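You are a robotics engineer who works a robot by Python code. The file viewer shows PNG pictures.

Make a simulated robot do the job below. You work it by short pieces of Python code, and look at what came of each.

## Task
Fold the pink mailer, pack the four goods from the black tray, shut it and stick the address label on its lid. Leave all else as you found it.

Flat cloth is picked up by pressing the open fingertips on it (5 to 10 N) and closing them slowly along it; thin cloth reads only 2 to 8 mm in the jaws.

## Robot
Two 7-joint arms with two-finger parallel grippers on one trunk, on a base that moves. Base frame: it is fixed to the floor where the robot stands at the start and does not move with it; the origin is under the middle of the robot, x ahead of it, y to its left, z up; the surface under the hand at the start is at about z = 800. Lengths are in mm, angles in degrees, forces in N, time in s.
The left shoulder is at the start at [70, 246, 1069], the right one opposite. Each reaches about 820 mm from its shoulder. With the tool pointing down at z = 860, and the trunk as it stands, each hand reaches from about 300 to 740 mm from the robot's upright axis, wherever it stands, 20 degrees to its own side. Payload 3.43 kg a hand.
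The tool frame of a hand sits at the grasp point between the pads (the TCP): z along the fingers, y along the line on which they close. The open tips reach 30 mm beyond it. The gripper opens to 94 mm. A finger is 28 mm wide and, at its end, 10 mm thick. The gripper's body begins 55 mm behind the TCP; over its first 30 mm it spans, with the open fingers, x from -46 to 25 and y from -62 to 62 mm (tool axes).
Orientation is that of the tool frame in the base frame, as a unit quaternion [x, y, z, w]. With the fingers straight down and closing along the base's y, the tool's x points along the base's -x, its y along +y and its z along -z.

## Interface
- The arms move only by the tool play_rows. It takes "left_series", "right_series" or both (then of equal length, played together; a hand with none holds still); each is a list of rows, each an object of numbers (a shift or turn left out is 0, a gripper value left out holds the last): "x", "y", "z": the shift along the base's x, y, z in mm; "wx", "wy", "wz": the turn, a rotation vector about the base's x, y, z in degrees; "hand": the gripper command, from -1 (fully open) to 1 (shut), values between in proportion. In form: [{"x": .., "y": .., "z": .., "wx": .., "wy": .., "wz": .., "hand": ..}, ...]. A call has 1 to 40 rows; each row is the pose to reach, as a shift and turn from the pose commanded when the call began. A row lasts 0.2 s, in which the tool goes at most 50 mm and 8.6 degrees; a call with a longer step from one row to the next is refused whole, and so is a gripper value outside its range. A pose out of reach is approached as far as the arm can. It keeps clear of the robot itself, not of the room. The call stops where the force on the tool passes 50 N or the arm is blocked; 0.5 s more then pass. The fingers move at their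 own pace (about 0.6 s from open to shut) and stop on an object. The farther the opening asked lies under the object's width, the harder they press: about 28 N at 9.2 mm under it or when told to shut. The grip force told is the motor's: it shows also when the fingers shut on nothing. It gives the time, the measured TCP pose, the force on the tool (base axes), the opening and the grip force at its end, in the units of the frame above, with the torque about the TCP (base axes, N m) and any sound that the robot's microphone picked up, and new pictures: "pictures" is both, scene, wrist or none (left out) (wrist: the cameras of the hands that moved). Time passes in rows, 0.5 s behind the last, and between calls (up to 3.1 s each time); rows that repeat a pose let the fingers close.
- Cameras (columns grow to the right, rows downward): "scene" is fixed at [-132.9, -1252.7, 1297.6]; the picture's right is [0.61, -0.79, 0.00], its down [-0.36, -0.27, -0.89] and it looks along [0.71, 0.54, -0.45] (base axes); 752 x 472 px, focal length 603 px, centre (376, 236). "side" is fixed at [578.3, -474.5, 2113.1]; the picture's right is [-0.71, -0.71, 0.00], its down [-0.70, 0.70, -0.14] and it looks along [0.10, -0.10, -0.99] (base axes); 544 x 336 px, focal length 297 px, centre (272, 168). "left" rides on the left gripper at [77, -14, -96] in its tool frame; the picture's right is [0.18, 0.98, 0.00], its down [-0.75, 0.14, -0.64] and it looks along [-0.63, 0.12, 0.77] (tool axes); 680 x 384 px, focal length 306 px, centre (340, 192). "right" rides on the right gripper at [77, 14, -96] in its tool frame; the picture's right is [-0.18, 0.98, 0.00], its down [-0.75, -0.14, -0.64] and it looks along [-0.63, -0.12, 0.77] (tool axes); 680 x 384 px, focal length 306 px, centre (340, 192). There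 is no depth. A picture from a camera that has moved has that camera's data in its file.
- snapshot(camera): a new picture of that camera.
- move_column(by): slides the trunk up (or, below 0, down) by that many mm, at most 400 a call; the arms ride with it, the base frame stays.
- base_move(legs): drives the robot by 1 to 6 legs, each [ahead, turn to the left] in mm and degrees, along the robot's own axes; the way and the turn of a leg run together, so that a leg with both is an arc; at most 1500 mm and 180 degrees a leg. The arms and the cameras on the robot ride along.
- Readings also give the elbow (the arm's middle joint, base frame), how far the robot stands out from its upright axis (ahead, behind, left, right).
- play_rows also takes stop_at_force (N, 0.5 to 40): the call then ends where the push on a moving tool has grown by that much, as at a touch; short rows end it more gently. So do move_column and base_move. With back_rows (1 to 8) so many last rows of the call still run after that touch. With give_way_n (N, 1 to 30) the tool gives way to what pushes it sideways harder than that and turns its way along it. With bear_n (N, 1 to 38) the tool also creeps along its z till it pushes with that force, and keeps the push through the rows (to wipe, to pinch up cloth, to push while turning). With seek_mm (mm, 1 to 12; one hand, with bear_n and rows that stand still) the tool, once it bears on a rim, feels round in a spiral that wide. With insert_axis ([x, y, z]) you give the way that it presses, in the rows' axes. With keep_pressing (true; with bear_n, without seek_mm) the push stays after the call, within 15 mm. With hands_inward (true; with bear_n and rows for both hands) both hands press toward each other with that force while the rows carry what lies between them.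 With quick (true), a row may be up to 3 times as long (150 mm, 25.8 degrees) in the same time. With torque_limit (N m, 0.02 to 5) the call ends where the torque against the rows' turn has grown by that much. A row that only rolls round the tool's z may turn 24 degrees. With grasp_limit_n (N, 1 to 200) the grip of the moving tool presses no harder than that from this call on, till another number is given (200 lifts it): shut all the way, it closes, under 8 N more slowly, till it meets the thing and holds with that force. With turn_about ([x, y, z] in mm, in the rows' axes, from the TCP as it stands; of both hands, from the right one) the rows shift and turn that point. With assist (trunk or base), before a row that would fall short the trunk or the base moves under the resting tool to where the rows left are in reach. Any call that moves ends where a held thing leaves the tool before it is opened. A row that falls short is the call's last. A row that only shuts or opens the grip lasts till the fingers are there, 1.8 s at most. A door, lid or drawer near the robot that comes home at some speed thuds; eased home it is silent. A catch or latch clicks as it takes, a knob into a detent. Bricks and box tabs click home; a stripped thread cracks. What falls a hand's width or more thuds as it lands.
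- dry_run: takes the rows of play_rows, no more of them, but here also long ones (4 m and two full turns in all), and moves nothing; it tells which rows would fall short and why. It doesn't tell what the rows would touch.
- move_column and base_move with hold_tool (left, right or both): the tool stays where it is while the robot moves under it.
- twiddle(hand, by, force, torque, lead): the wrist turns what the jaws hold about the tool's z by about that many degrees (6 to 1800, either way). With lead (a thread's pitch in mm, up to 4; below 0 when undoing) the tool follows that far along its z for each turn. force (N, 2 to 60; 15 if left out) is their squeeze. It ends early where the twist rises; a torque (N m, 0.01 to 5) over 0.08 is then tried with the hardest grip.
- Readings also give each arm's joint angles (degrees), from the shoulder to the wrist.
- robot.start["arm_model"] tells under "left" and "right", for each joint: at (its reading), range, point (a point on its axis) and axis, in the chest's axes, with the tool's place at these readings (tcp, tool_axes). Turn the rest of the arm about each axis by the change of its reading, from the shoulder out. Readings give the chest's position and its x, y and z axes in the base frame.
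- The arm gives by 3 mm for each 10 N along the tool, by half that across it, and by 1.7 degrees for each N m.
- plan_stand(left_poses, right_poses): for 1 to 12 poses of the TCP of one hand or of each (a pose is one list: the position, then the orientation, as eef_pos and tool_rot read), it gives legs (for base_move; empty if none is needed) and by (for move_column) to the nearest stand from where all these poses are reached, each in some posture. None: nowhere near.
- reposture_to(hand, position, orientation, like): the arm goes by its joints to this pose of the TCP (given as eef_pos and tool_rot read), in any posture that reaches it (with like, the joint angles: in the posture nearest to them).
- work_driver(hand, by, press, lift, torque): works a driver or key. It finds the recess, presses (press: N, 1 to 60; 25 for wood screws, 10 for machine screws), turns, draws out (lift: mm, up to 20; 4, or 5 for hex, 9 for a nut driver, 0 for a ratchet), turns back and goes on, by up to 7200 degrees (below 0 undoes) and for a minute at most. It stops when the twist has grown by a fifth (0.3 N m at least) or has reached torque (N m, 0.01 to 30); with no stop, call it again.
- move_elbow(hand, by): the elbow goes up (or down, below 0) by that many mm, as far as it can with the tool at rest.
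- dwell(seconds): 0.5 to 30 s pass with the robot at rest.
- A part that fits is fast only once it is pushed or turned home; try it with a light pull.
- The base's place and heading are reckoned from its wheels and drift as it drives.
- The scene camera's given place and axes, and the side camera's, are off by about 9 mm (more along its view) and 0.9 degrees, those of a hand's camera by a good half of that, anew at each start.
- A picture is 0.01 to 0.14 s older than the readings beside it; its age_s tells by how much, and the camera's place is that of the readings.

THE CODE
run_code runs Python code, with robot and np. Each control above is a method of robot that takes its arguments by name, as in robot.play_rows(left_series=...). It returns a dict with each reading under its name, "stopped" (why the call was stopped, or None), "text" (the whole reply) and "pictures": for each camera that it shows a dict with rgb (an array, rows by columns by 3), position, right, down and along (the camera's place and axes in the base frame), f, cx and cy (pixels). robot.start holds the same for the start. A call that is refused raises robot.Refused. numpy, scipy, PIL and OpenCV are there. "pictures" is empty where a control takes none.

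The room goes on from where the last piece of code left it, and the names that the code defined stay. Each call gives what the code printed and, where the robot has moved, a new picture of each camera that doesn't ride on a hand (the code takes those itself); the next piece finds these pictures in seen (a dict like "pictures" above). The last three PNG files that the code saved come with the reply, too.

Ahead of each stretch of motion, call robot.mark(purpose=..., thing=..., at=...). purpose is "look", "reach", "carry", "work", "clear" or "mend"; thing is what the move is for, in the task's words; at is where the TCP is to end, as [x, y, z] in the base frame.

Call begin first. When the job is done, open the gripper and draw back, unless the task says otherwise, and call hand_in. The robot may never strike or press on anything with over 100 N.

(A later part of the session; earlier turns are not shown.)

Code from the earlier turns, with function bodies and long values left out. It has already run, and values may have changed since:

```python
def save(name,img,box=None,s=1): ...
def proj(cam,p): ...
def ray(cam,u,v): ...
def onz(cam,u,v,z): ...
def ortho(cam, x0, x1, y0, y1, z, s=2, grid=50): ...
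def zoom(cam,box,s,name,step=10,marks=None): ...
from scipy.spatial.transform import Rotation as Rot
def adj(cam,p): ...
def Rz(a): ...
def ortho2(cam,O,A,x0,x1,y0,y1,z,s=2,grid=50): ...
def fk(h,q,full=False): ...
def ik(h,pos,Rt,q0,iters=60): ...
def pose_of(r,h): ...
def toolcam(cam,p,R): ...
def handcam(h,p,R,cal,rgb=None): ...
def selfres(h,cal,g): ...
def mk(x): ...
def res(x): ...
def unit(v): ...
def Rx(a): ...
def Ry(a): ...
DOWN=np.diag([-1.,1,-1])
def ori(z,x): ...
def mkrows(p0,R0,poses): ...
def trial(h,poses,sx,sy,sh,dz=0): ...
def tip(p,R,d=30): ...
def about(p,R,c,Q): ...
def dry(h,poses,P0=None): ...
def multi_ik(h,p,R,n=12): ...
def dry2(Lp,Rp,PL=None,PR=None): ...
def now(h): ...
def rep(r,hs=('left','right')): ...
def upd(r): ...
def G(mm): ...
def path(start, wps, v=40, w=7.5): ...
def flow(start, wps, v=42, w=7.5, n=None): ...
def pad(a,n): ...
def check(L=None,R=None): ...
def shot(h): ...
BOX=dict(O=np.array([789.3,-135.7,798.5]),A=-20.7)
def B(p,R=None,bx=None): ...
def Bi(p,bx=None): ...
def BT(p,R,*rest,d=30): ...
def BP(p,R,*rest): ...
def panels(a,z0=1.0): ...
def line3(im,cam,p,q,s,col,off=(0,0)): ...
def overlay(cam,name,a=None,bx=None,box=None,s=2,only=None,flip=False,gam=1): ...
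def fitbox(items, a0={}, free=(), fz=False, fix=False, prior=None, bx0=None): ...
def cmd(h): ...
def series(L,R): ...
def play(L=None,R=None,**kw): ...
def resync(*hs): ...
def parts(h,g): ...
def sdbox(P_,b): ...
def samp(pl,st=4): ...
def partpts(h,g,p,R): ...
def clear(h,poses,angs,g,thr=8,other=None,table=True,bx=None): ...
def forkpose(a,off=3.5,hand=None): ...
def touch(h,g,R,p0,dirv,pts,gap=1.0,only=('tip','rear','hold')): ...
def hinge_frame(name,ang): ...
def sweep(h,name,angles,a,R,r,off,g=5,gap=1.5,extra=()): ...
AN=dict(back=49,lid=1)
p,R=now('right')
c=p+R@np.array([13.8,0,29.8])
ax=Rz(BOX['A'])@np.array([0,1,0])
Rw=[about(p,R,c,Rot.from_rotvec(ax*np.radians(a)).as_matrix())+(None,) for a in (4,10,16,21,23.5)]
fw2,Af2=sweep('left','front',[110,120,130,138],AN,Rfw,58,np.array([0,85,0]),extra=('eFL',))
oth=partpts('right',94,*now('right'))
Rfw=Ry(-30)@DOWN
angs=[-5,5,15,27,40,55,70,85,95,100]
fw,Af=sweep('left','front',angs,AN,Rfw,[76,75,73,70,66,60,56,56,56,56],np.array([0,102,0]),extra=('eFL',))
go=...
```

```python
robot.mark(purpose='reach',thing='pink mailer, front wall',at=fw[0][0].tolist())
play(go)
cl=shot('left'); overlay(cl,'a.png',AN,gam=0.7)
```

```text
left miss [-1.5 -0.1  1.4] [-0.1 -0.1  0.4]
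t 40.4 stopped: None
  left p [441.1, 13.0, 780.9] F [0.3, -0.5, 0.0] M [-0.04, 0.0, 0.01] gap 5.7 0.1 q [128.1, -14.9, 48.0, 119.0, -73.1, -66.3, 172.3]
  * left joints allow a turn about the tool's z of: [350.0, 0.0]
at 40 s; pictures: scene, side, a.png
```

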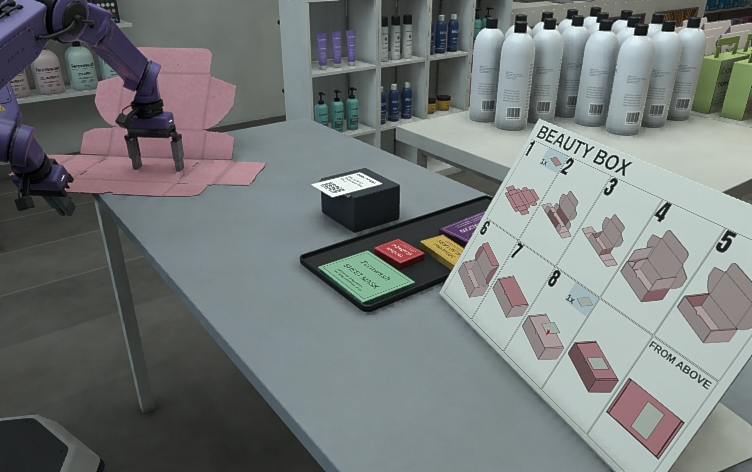

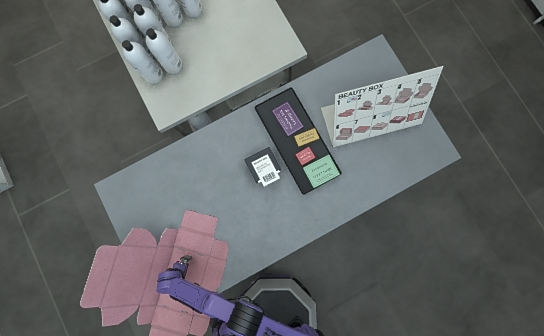

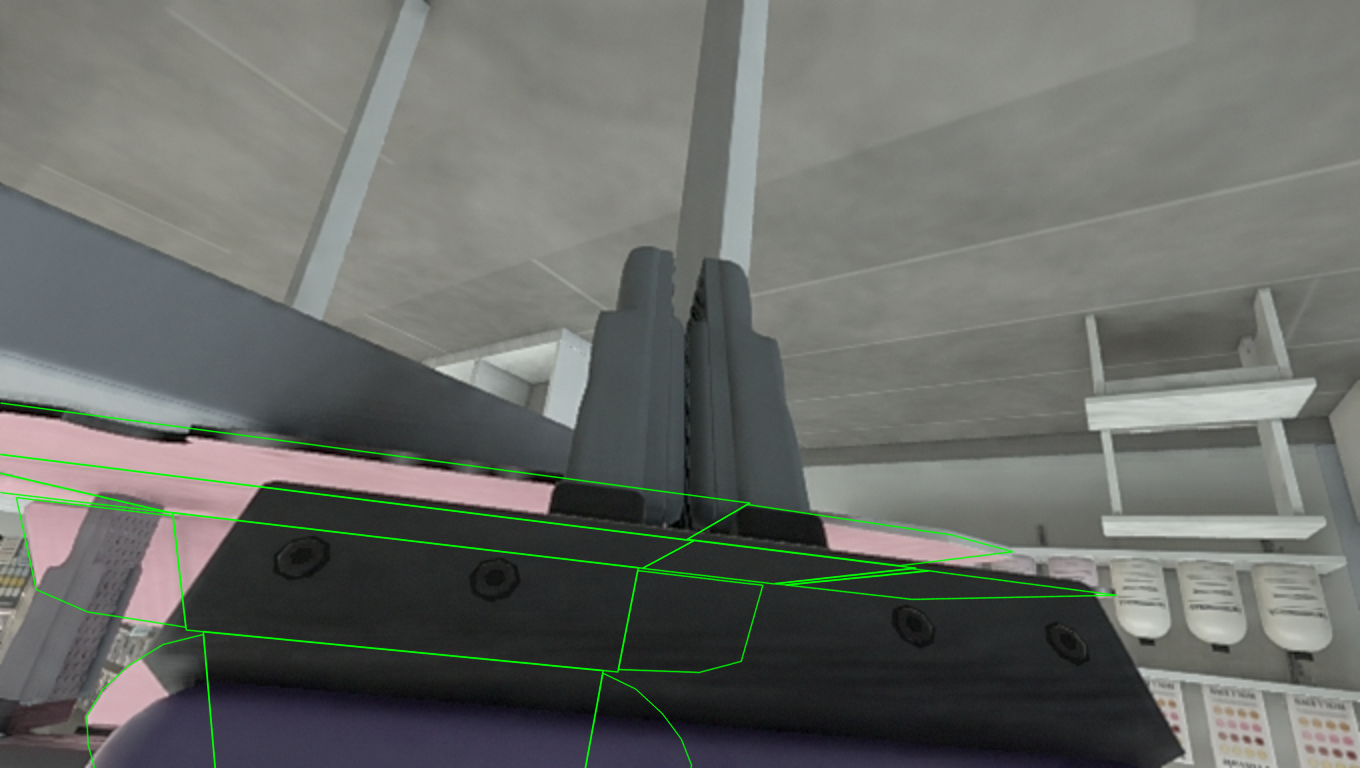

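```python
robot.mark(purpose='work',thing='pink mailer, front wall',at=fw[-1][0].tolist())
Lw=path(cmd('left'),fw[1:],v=14)
r=play(Lw); rep(r,['right'])
c1=shot('left'); overlay(c1,'a.png',{**AN,'front':100},gam=0.7)
r=play([fw[-3],fw[-4],fw[-5]])
cl=shot('left'); overlay(cl,'b.png',{**AN,'front':70},gam=0.7)
cs=shot('scene'); overlay(cs,'c.png',{**AN,'front':70},box=(0,0,300,220),s=5)
```

```text
left miss [-2.4 -2.1  1. ] [-0.2  0.1  0.1]
t 44.2 stopped: None
  left p [500.7, 45.9, 885.3] F [-2.4, -1.7, 0.3] M [-0.03, 0.06, 0.03] gap 5.6 0.1 q [137.6, 4.1, 50.9, 120.4, -62.9, -72.4, 151.9]
  * left joints allow a turn about the tool's z of: [360.0, -40.0]
t 44.2 stopped: None
  right p [662.9, -28.6, 833.3] F [1.9, 2.1, 12.7] M [0.05, 0.08, -0.21] gap 94.0 0.0 q [120.7, -9.2, 26.1, 68.8, -5.2, -61.9, 21.2]
  * left joints allow a turn about the tool's z of: [360.0, -40.0]
left miss [-1.8 -0.6 -1.1] [-0.3 -0.1  0.2]
t 45.3 stopped: None
  left p [461.3, 24.3, 865.2] F [-0.2, -0.1, 0.2] M [0.0, -0.01, -0.01] gap 5.7 0.0 q [138.0, -2.8, 53.7, 122.6, -62.1, -71.5, 160.2]
  * left joints allow a turn about the tool's z of: [360.0, -20.0]
at 45 s; pictures: scene, side, a.png, b.png, c.png
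```

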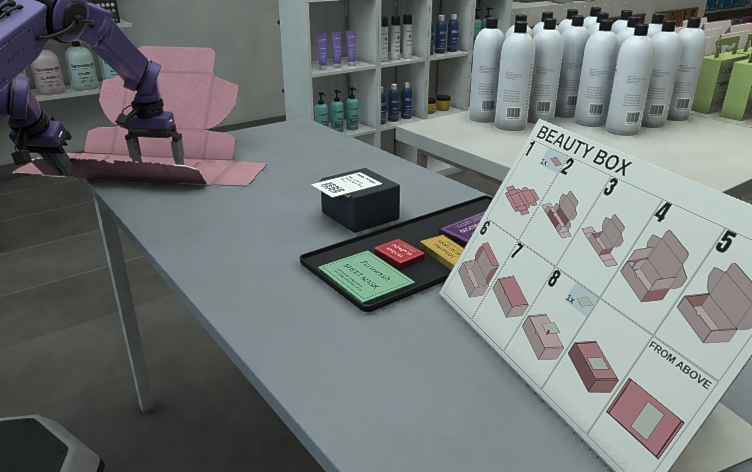

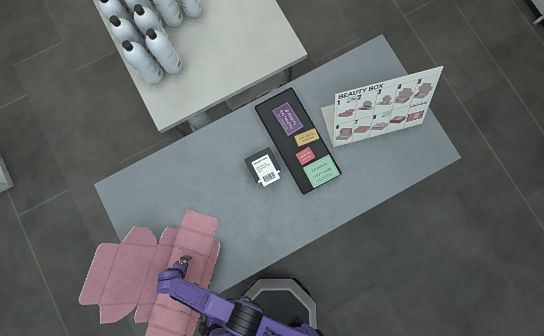

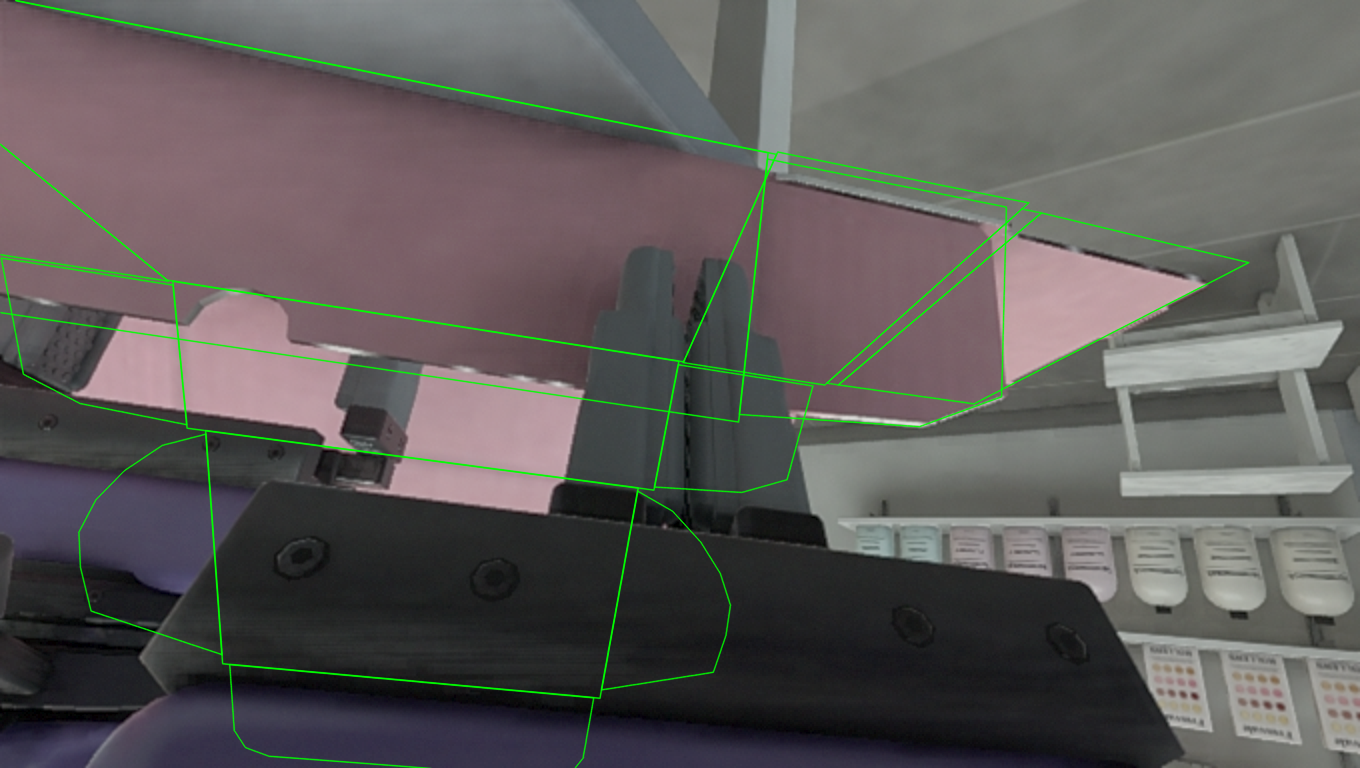

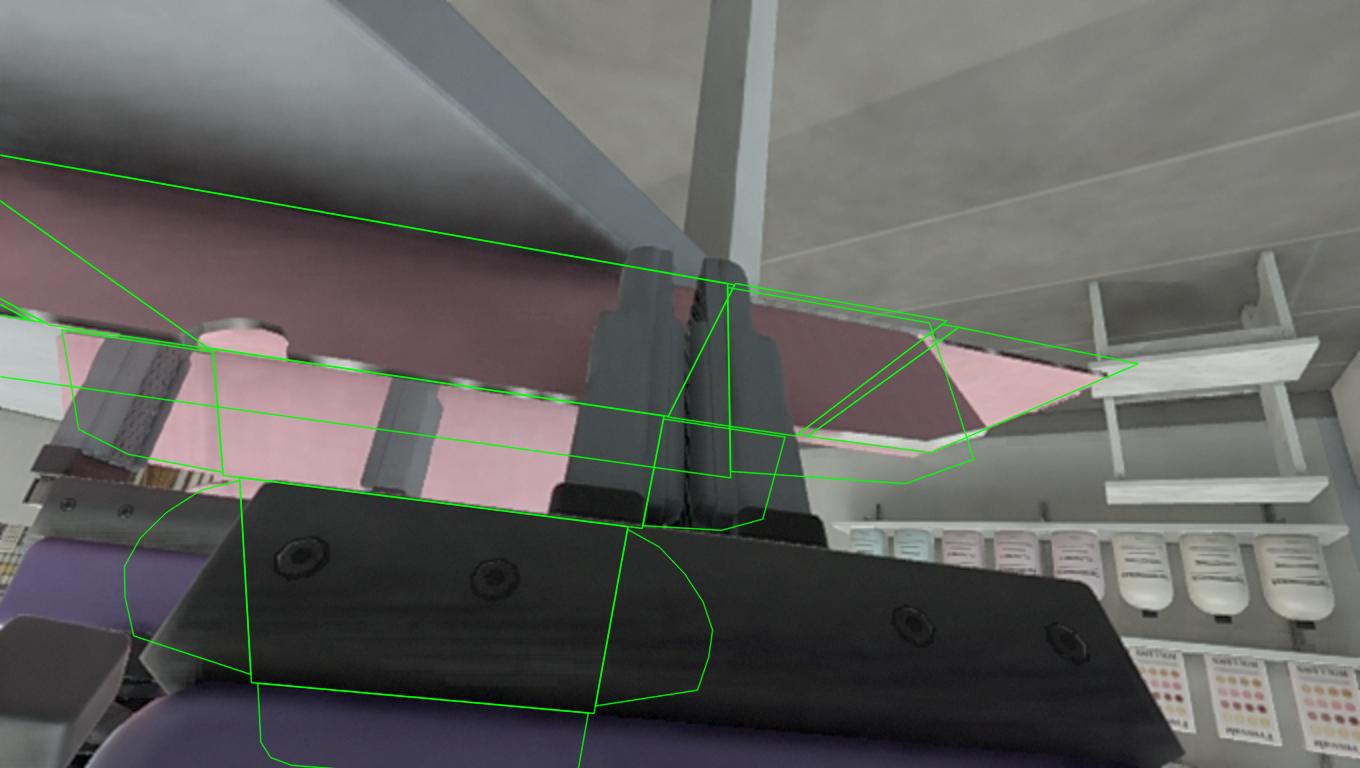

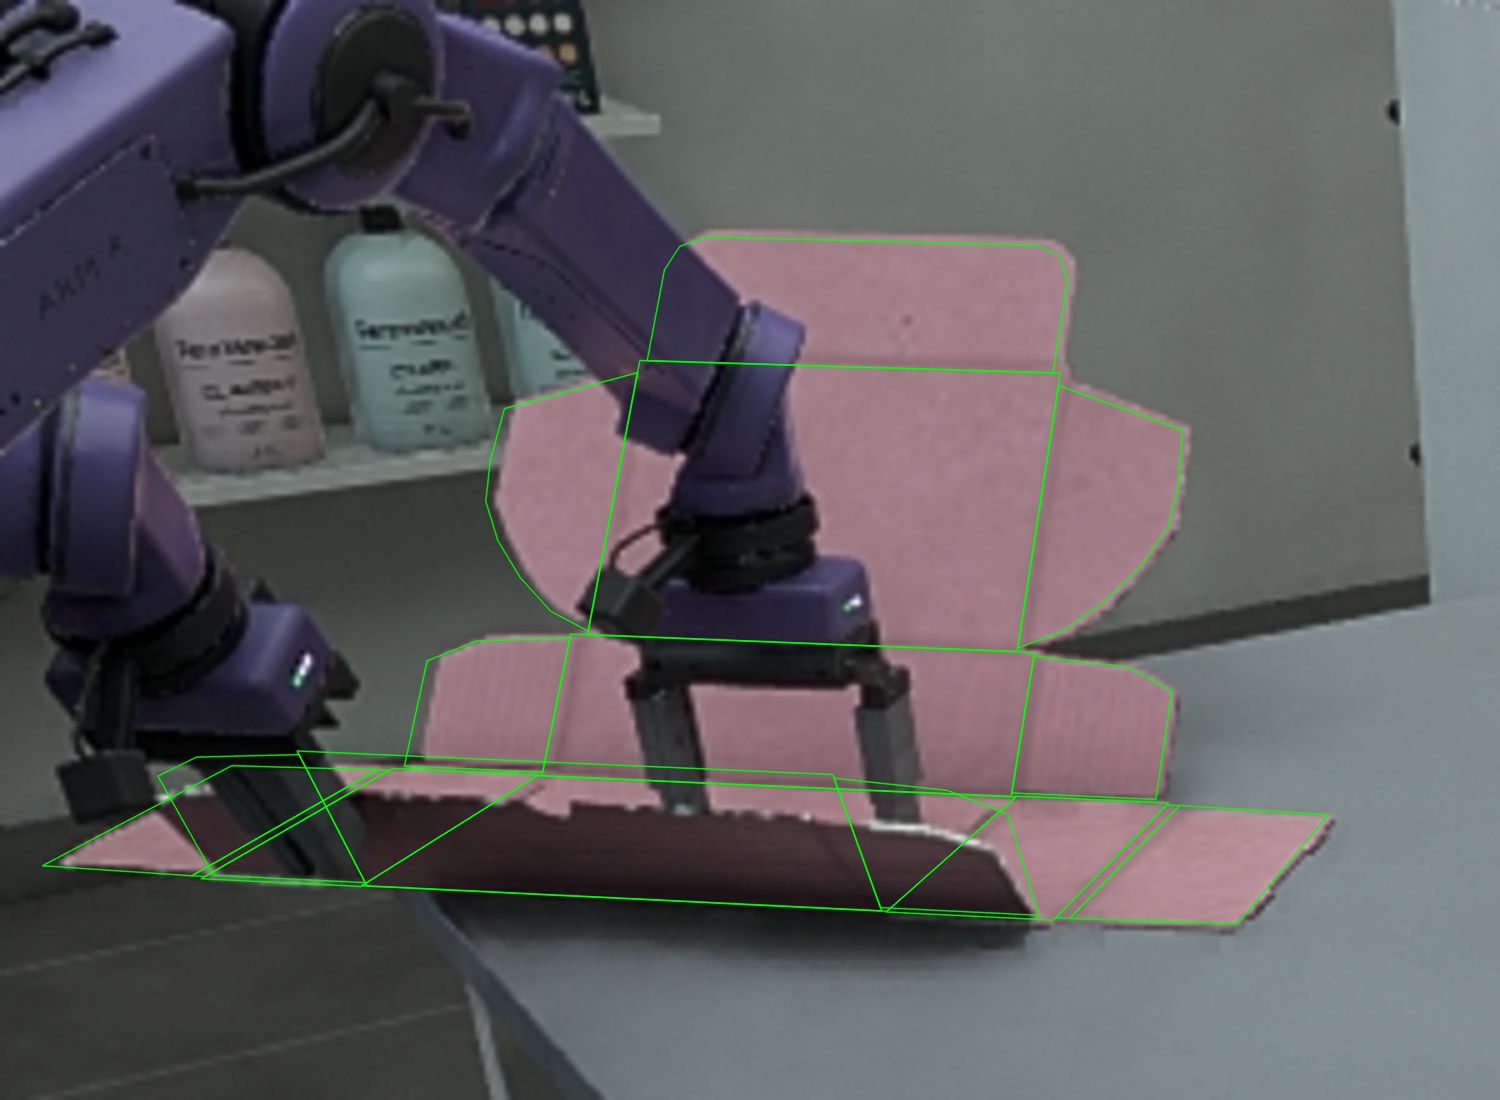

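```python
cr=shot('right'); cd=shot('side')
def fpt(r,y,ang): return (-79-r*np.cos(np.radians(ang)),y,1+r*np.sin(np.radians(ang)))
it=[(cl,('iL',2),(550,187.5),2),(cl,('eFL',2),(493,215),2),(cl,('eFL',3),(466,221),2),(cl,('eFL',1),(464,167),3),
 (cs,('iR',1),(1247/5,925/5),1.5),(cs,('iR',2),(1336/5,820/5),1.5),(cs,('wR',6),(1189/5,427/5)),(cs,('eFR',2),(990/5,847/5)),(cs,('iL',2),(58/5,863/5)),(cs,('eBL',1),(423/5,757/5))]
print(panels({})['iR'])
bx,a=fitbox(it,{**AN,'front':50},('front','back'))
overlay(cl,'a.png',a,bx=bx,gam=0.7); overlay(cr,'b.png',a,bx=bx); overlay(cd,'c.png',a,bx=bx,box=(70,180,280,336),s=6)
pn=samp(panels(a)['front'],1)@Rz(bx['A']).T+bx['O']; p,R=now('left'); print({n:round(sdbox((pn-p)@R,b).min(),1) for n,b in parts('left',5.7).items()})
it=[(c1,('iL',2),(603,143),2),(c1,('eFL',2),(502,198),2),(c1,('eFL',3),(463,213),2),(c1,('eFL',1),(495,113),3)]
fitbox(it,{**AN,'front':95},('front',),prior=1,bx0=bx)
```

```text
[[ -77.  -210.     1. ]
 [ -73.5 -286.5    1. ]
 [  73.5 -286.5    1. ]
 [  77.  -210.     1. ]]
box {'O': array([642.2,   9. , 800. ]), 'A': np.float64(28.218788721870418)} {'front': 53.0, 'back': 50.9}
[[5.6, 0.7], [1.2, -0.6], [-1.7, 0.0], [-5.4, 0.3], [-2.9, 0.4], [-0.6, -0.4], [0.6, -0.4], [0.1, -0.2], [0.4, -1.5], [0.0, 0.5]]
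{'tip+': np.float64(7.9), 'rear+': np.float64(16.7), 'hold+': np.float64(60.2), 'tip-': np.float64(7.4), 'rear-': np.float64(16.2), 'hold-': np.float64(59.8), 'body': np.float64(69.0), 'conn': np.float64(86.6), 'wrist': np.float64(129.2), 'wrist2': np.float64(164.1), 'cam': np.float64(136.2), 'brk': np.float64(143.9)}
box {'O': array([642.6,   8.5, 800. ]), 'A': np.float64(28.138793102879454)} {'front': 89.0}
[[0.9, -0.9], [0.1, 1.9], [1.0, 0.7], [-2.3, 1.2]]
at 45 s; pictures: a.png, b.png, c.png
```

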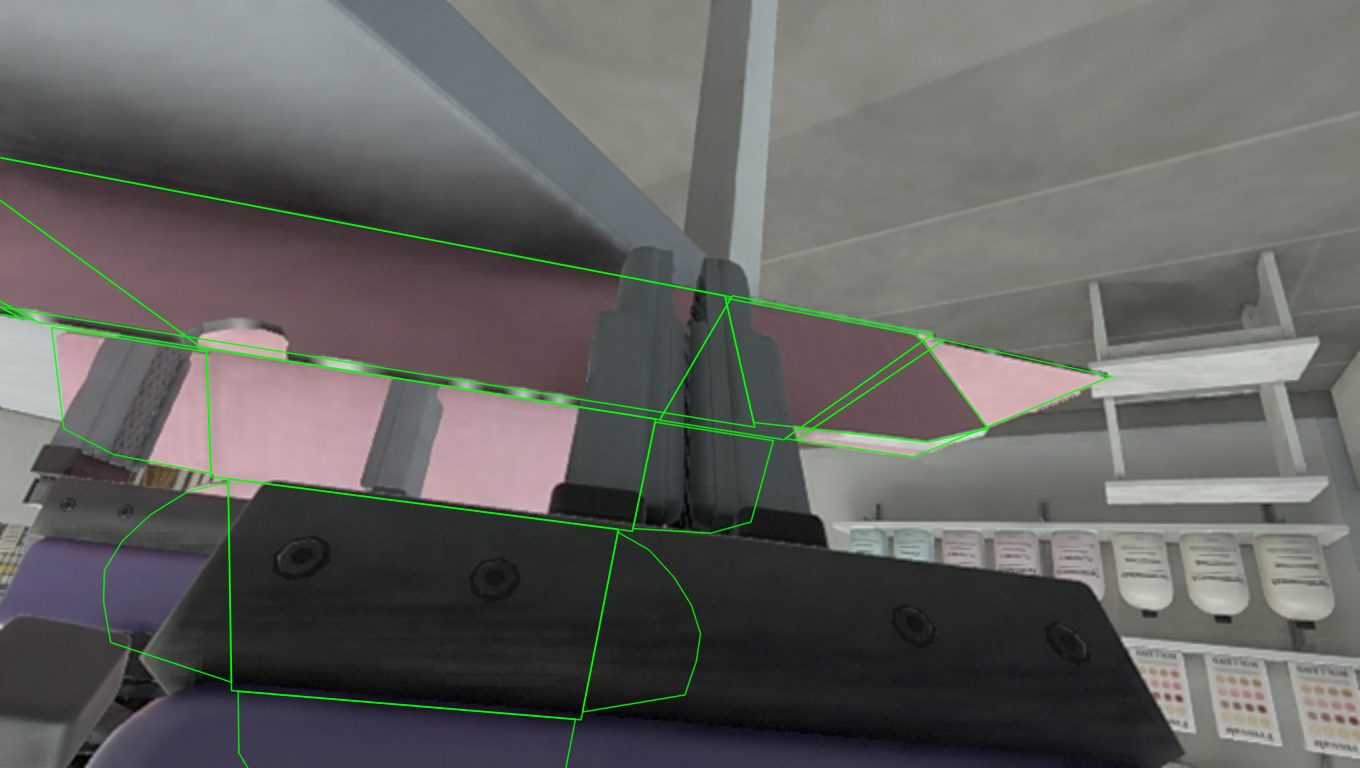

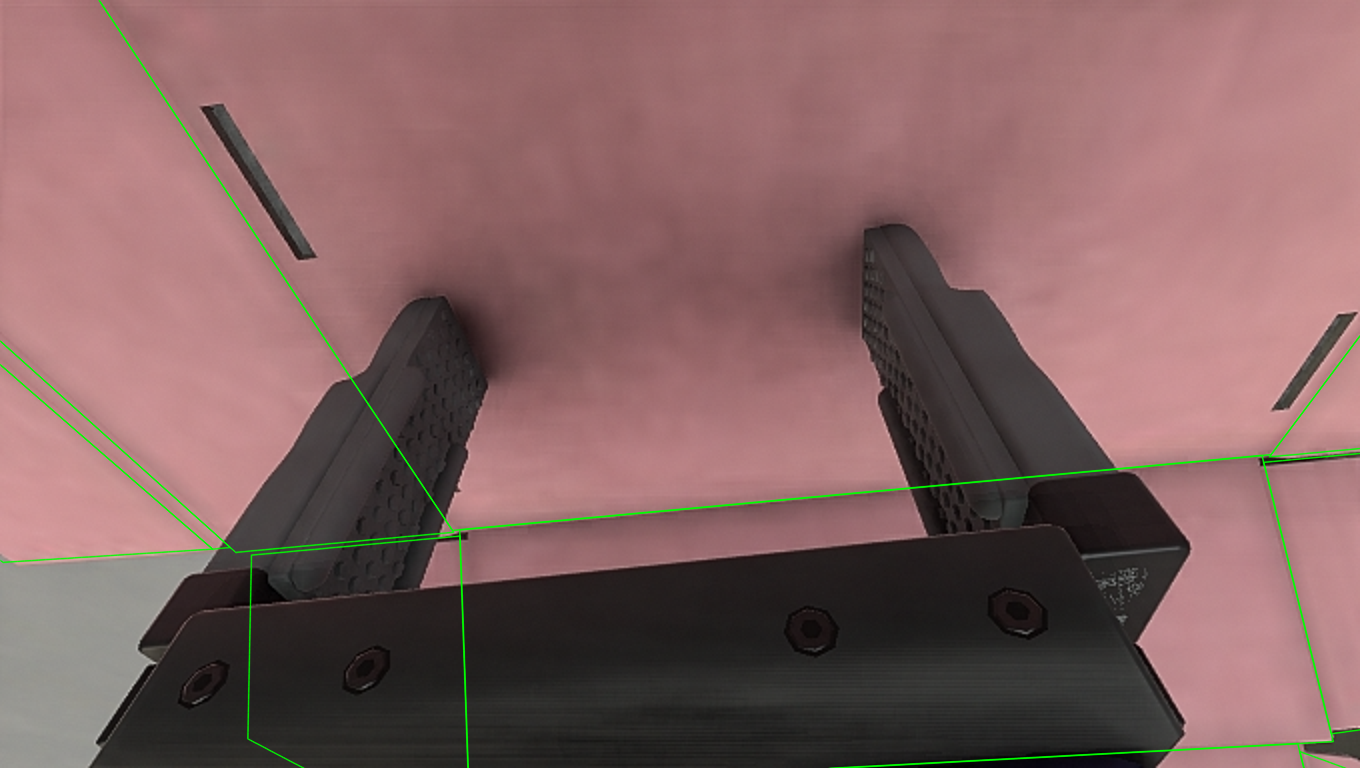

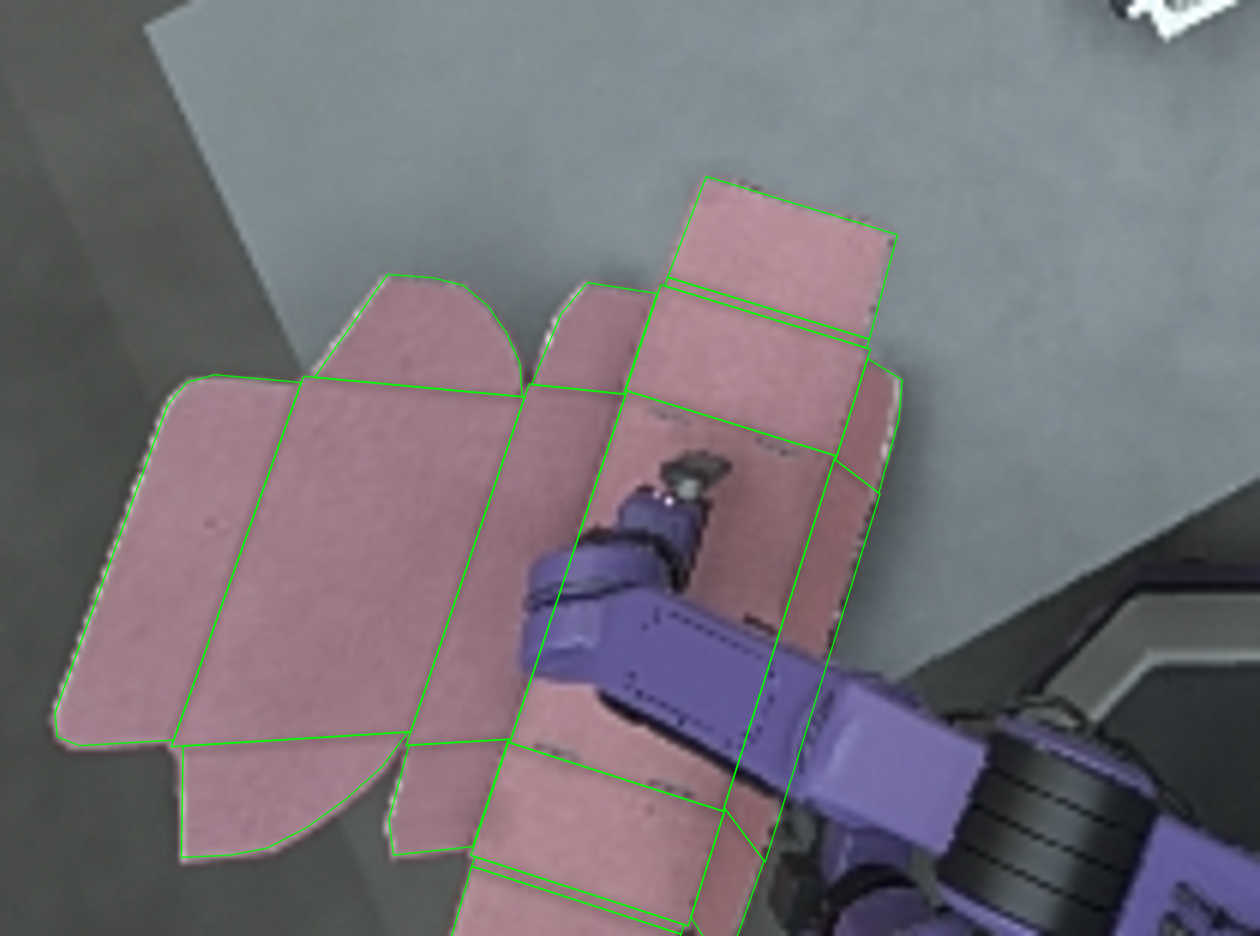

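```python
BOX.update(bx); AN=dict(back=50.5,lid=1,front=53)
oth=partpts('right',94,*now('right'))
angs=[60,75,90,102,114,126,134,139]
fw2,Af2=sweep('left','front',angs,AN,Rfw,60,np.array([0,90,0]),extra=('eFL',),gap=0)
print([Bi(e[0]+30*e[1][:,2]).round().tolist() for e in fw2])
clear('left',fw2,Af2,5,other=oth,thr=15); clear('right',[now('right')]*8,Af2,94,thr=15,table=False)
robot.mark(purpose='work',thing='pink mailer, front wall',at=fw2[-1][0].tolist())
Lw=path(cmd('left'),fw2,v=17)
if check(Lw):
    r=play(Lw); rep(r,['right'])
    c1=shot('left'); overlay(c1,'a.png',{**AN,'front':138},gam=0.7)
    r=play([fw2[5],fw2[3],fw2[2],fw2[1],fw2[0]])
    cl=shot('left'); overlay(cl,'b.png',{**AN,'front':80},gam=0.7)
    cs=shot('scene'); overlay(cs,'c.png',{**AN,'front':80},box=(0,0,300,220),s=5)
```

```text
[[-121.0, 90.0, 46.0], [-108.0, 90.0, 55.0], [-91.0, 90.0, 61.0], [-77.0, 90.0, 62.0], [-62.0, 90.0, 59.0], [-48.0, 90.0, 53.0], [-40.0, 90.0, 47.0], [-35.0, 90.0, 42.0]]
left clear: {('tip+', 'front'): (-0.0, 0), ('rear+', 'front'): (12.0, 0), ('tip-', 'front'): (-0.0, 0), ('rear-', 'front'): (12.0, 0)}
right clear: {('tip+', 'base'): (1.8, 0), ('tip-', 'base'): (1.8, 0), ('rear+', 'front'): (4.2, 7), ('rear-', 'front'): (7.3, 7)}
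dry 10 0 every row is in reach
left miss [-5.9 -2.1  1.1] [-0.1 -0.   0. ]
t 47.7 stopped: None
  left p [549.3, 62.3, 869.5] F [-7.0, -1.9, 2.0] M [0.02, 0.05, 0.03] gap 5.7 0.0 q [132.3, 7.1, 46.8, 114.6, -69.1, -70.3, 144.7]
  * left joints allow a turn about the tool's z of: [330.0, -40.0]
t 47.7 stopped: None
  right p [662.7, -28.8, 833.4] F [4.9, 2.7, 12.2] M [0.16, 0.05, -0.17] gap 94.1 0.1 q [120.8, -9.1, 26.1, 69.1, -5.3, -61.7, 20.9]
  * left joints allow a turn about the tool's z of: [330.0, -40.0]
left miss [-1.8 -1.9 -1.4] [-0.1 -0.3  0.1]
t 49.4 stopped: None
  left p [477.9, 22.0, 870.5] F [-0.6, 0.6, 0.3] M [0.0, -0.01, 0.02] gap 5.7 0.0 q [137.1, -1.2, 53.3, 120.9, -63.3, -71.8, 156.5]
  * left joints allow a turn about the tool's z of: [350.0, -20.0]
at 49 s; pictures: scene, side, a.png, b.png, c.png
```

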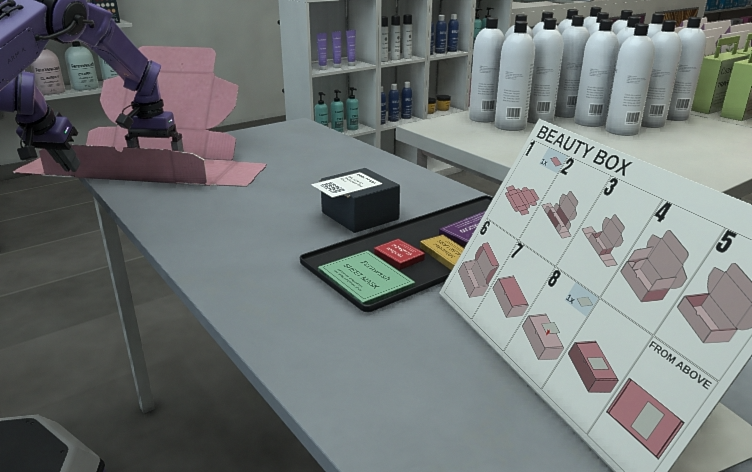

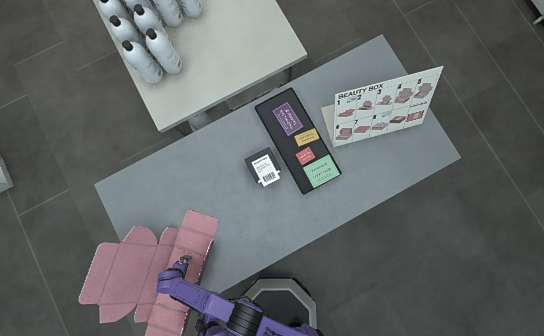

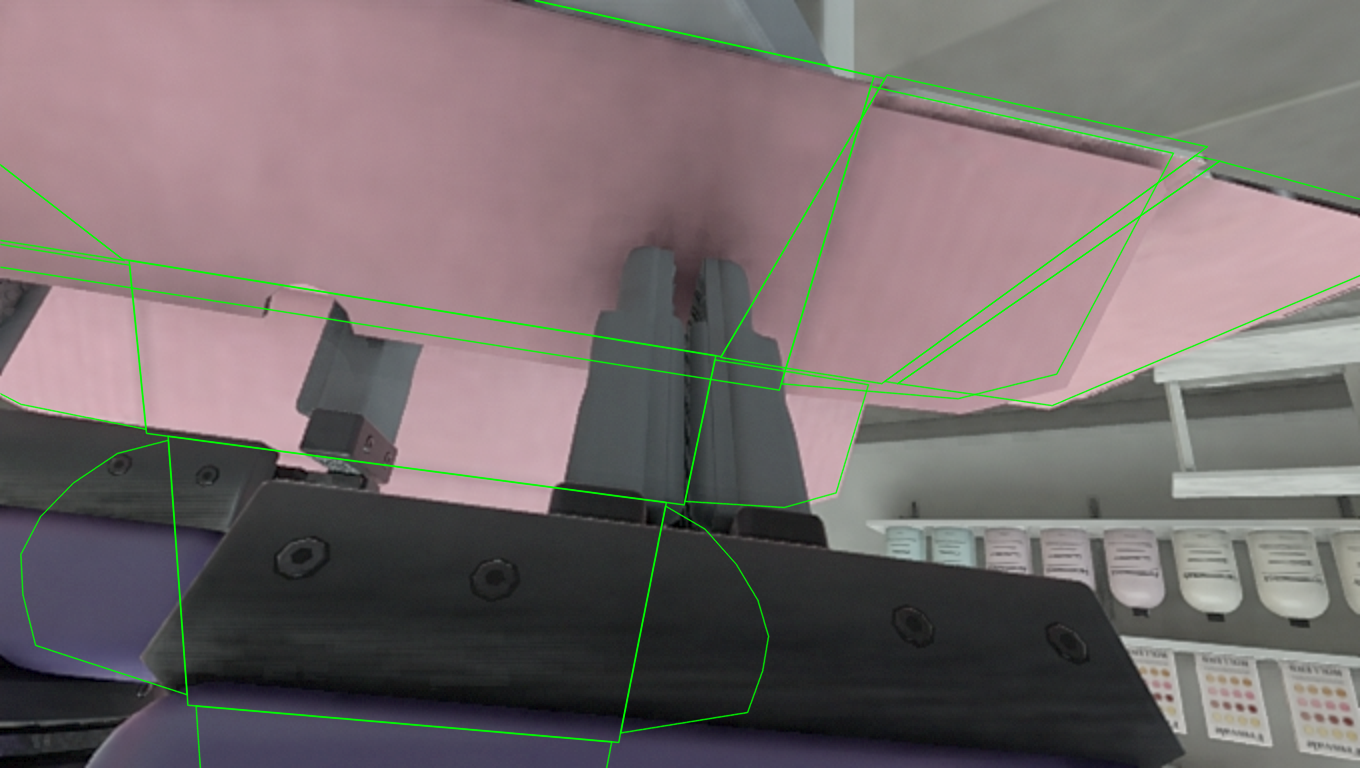

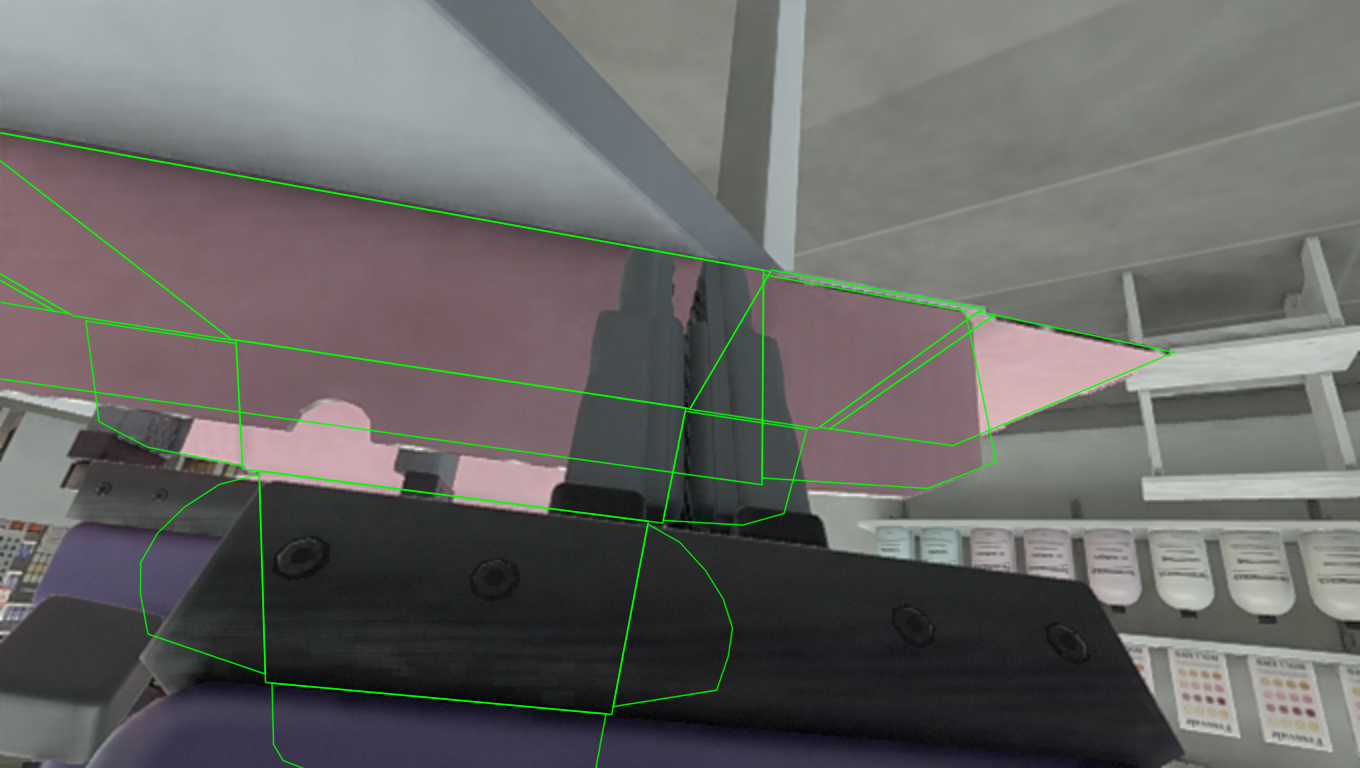

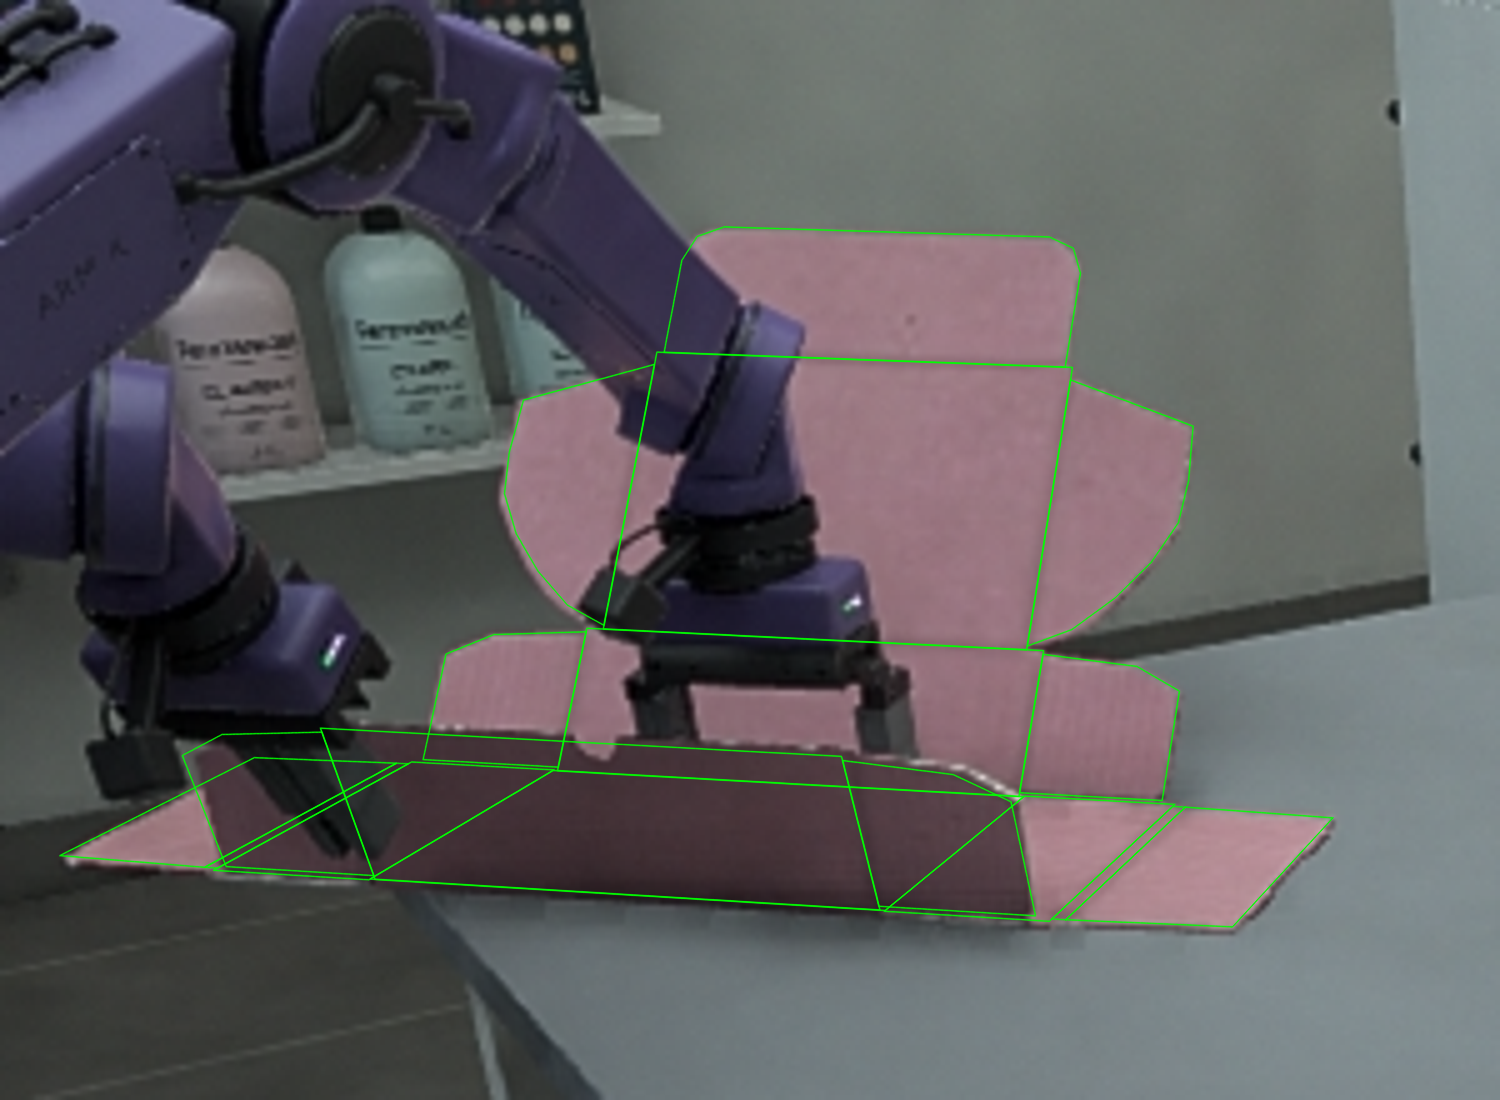

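```python
it=[(cl,('iL',2),(585,177),2),(cl,('eFL',2),(490.5,235),2),(cl,('eFL',3),(457,247.5),2),(cl,('eFL',1),(484,156),3),
 (cs,('iR',2),(1334/5,820/5),1.5),(cs,('wR',6),(1191/5,427/5)),(cs,('eFR',2),(1022/5,797/5)),(cs,('eFR',3),(968/5,770/5))]
bx,a=fitbox(it,{**AN,'front':85},('front',),prior=2)
it=[(c1,('eFL',2),(533,194),2),(c1,('eFL',3),(479,206),2),(c1,('eFL',1),(583,83),3)]
fitbox(it,{**AN,'front':130},('front',),prior=1,bx0=bx)
overlay(cl,'a.png',a,bx=bx,gam=0.7)
```

```text
box {'O': array([642.9,   8.8, 800. ]), 'A': np.float64(28.262326162051416)} {'front': 85.9}
[[1.0, -0.8], [0.2, -0.8], [-0.8, 0.4], [-2.6, -0.2], [0.1, -0.5], [0.7, -0.2], [-0.7, -0.4], [-1.2, -0.6]]
box {'O': array([643.3,   9. , 800. ]), 'A': np.float64(27.8111792394308)} {'front': 132.4}
[[-1.6, -1.0], [3.1, 0.3], [-0.4, -2.8]]
at 49 s; pictures: a.png
```

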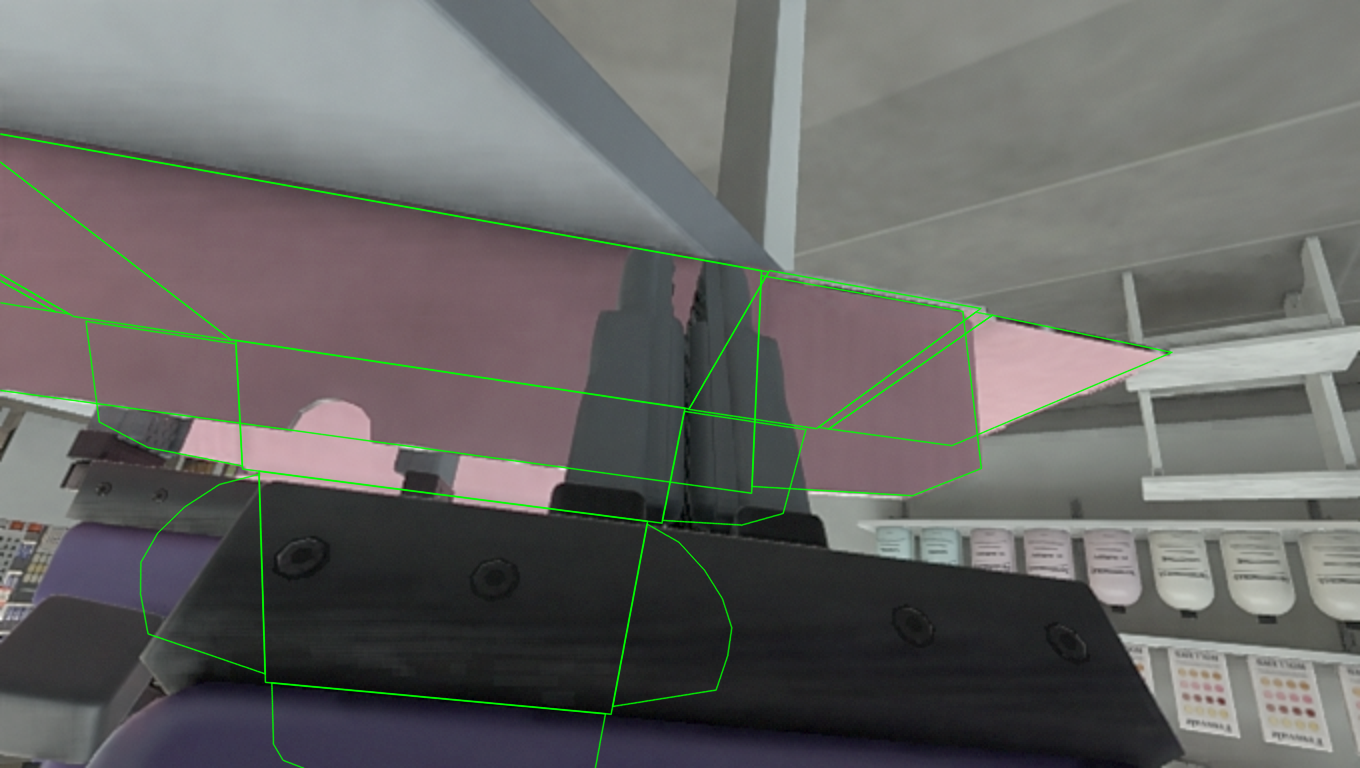

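```python
BOX.update(bx); AN['front']=86
def lean(name,an,t=20,xref=(-1,0,0)):
    n=hinge_frame(name,an)[2]; return ori(n*np.sin(np.radians(t))-np.array([0,0,np.cos(np.radians(t))]),xref)
angs=[-8,5,20,38,56,74,92,108,122,132,137]
ef,Ae=sweep('left','eFL',angs,AN,[lean('eFL',a_,18) for a_ in angs],56,np.array([0,0,38]),gap=0.5)
print([Bi(e[0]+30*e[1][:,2]).round().tolist() for e in ef])
oth=partpts('right',94,*now('right'))
clear('left',ef,Ae,5,other=oth,thr=12)
go=flow(cmd('left'),[BT((-118,140,43),Ry(-24)@DOWN),ef[0]],v=32)
clear('left',go,AN,5,other=oth,thr=12)
Lw=go+path(ef[0],ef[1:],v=22,w=8.3)
robot.mark(purpose='work',thing='pink mailer, left front ear',at=ef[-1][0].tolist())
if check(Lw):
    r=play(Lw); rep(r,['right'])
    c1=shot('left'); overlay(c1,'a.png',{**AN,'eFL':135},gam=0.7)
    cr=shot('right'); overlay(cr,'b.png',{**AN,'eFL':135})
```

```text
[[-105.0, 176.0, 38.0], [-92.0, 180.0, 38.0], [-78.0, 182.0, 38.0], [-60.0, 180.0, 38.0], [-43.0, 170.0, 38.0], [-29.0, 153.0, 38.0], [-23.0, 133.0, 38.0], [-21.0, 119.0, 38.0], [-23.0, 106.0, 38.0], [-27.0, 97.0, 38.0], [-29.0, 93.0, 38.0]]
left clear: {('tip+', 'eFL'): (0.6, 0), ('rear+', 'eFL'): (8.9, 1), ('tip-', 'eFL'): (0.5, 1), ('rear-', 'eFL'): (4.2, 6)}
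left clear: {('tip+', 'eFL'): (9.5, 4), ('tip-', 'eFL'): (9.6, 4)}
dry 17 0 every row is in reach
left miss [-3.2  2.3  0.6] [ 0.1  0.2 -0.4]
t 53.3 stopped: None
  left p [573.0, 87.6, 867.1] F [-2.3, 7.8, 3.2] M [0.14, 0.06, -0.14] gap 3.9 0.0 q [115.5, 32.9, 55.0, 98.8, -34.7, -68.7, 93.1]
  * left joints allow a turn about the tool's z of: [310.0, -140.0]
t 53.3 stopped: None
  right p [663.1, -31.3, 832.8] F [1.3, -3.2, 11.0] M [0.03, 0.24, 0.13] gap 93.7 0.0 q [120.7, -9.0, 26.1, 69.0, -5.3, -62.3, 20.6]
  * left joints allow a turn about the tool's z of: [310.0, -140.0]
at 53 s; pictures: scene, side, a.png, b.png
```

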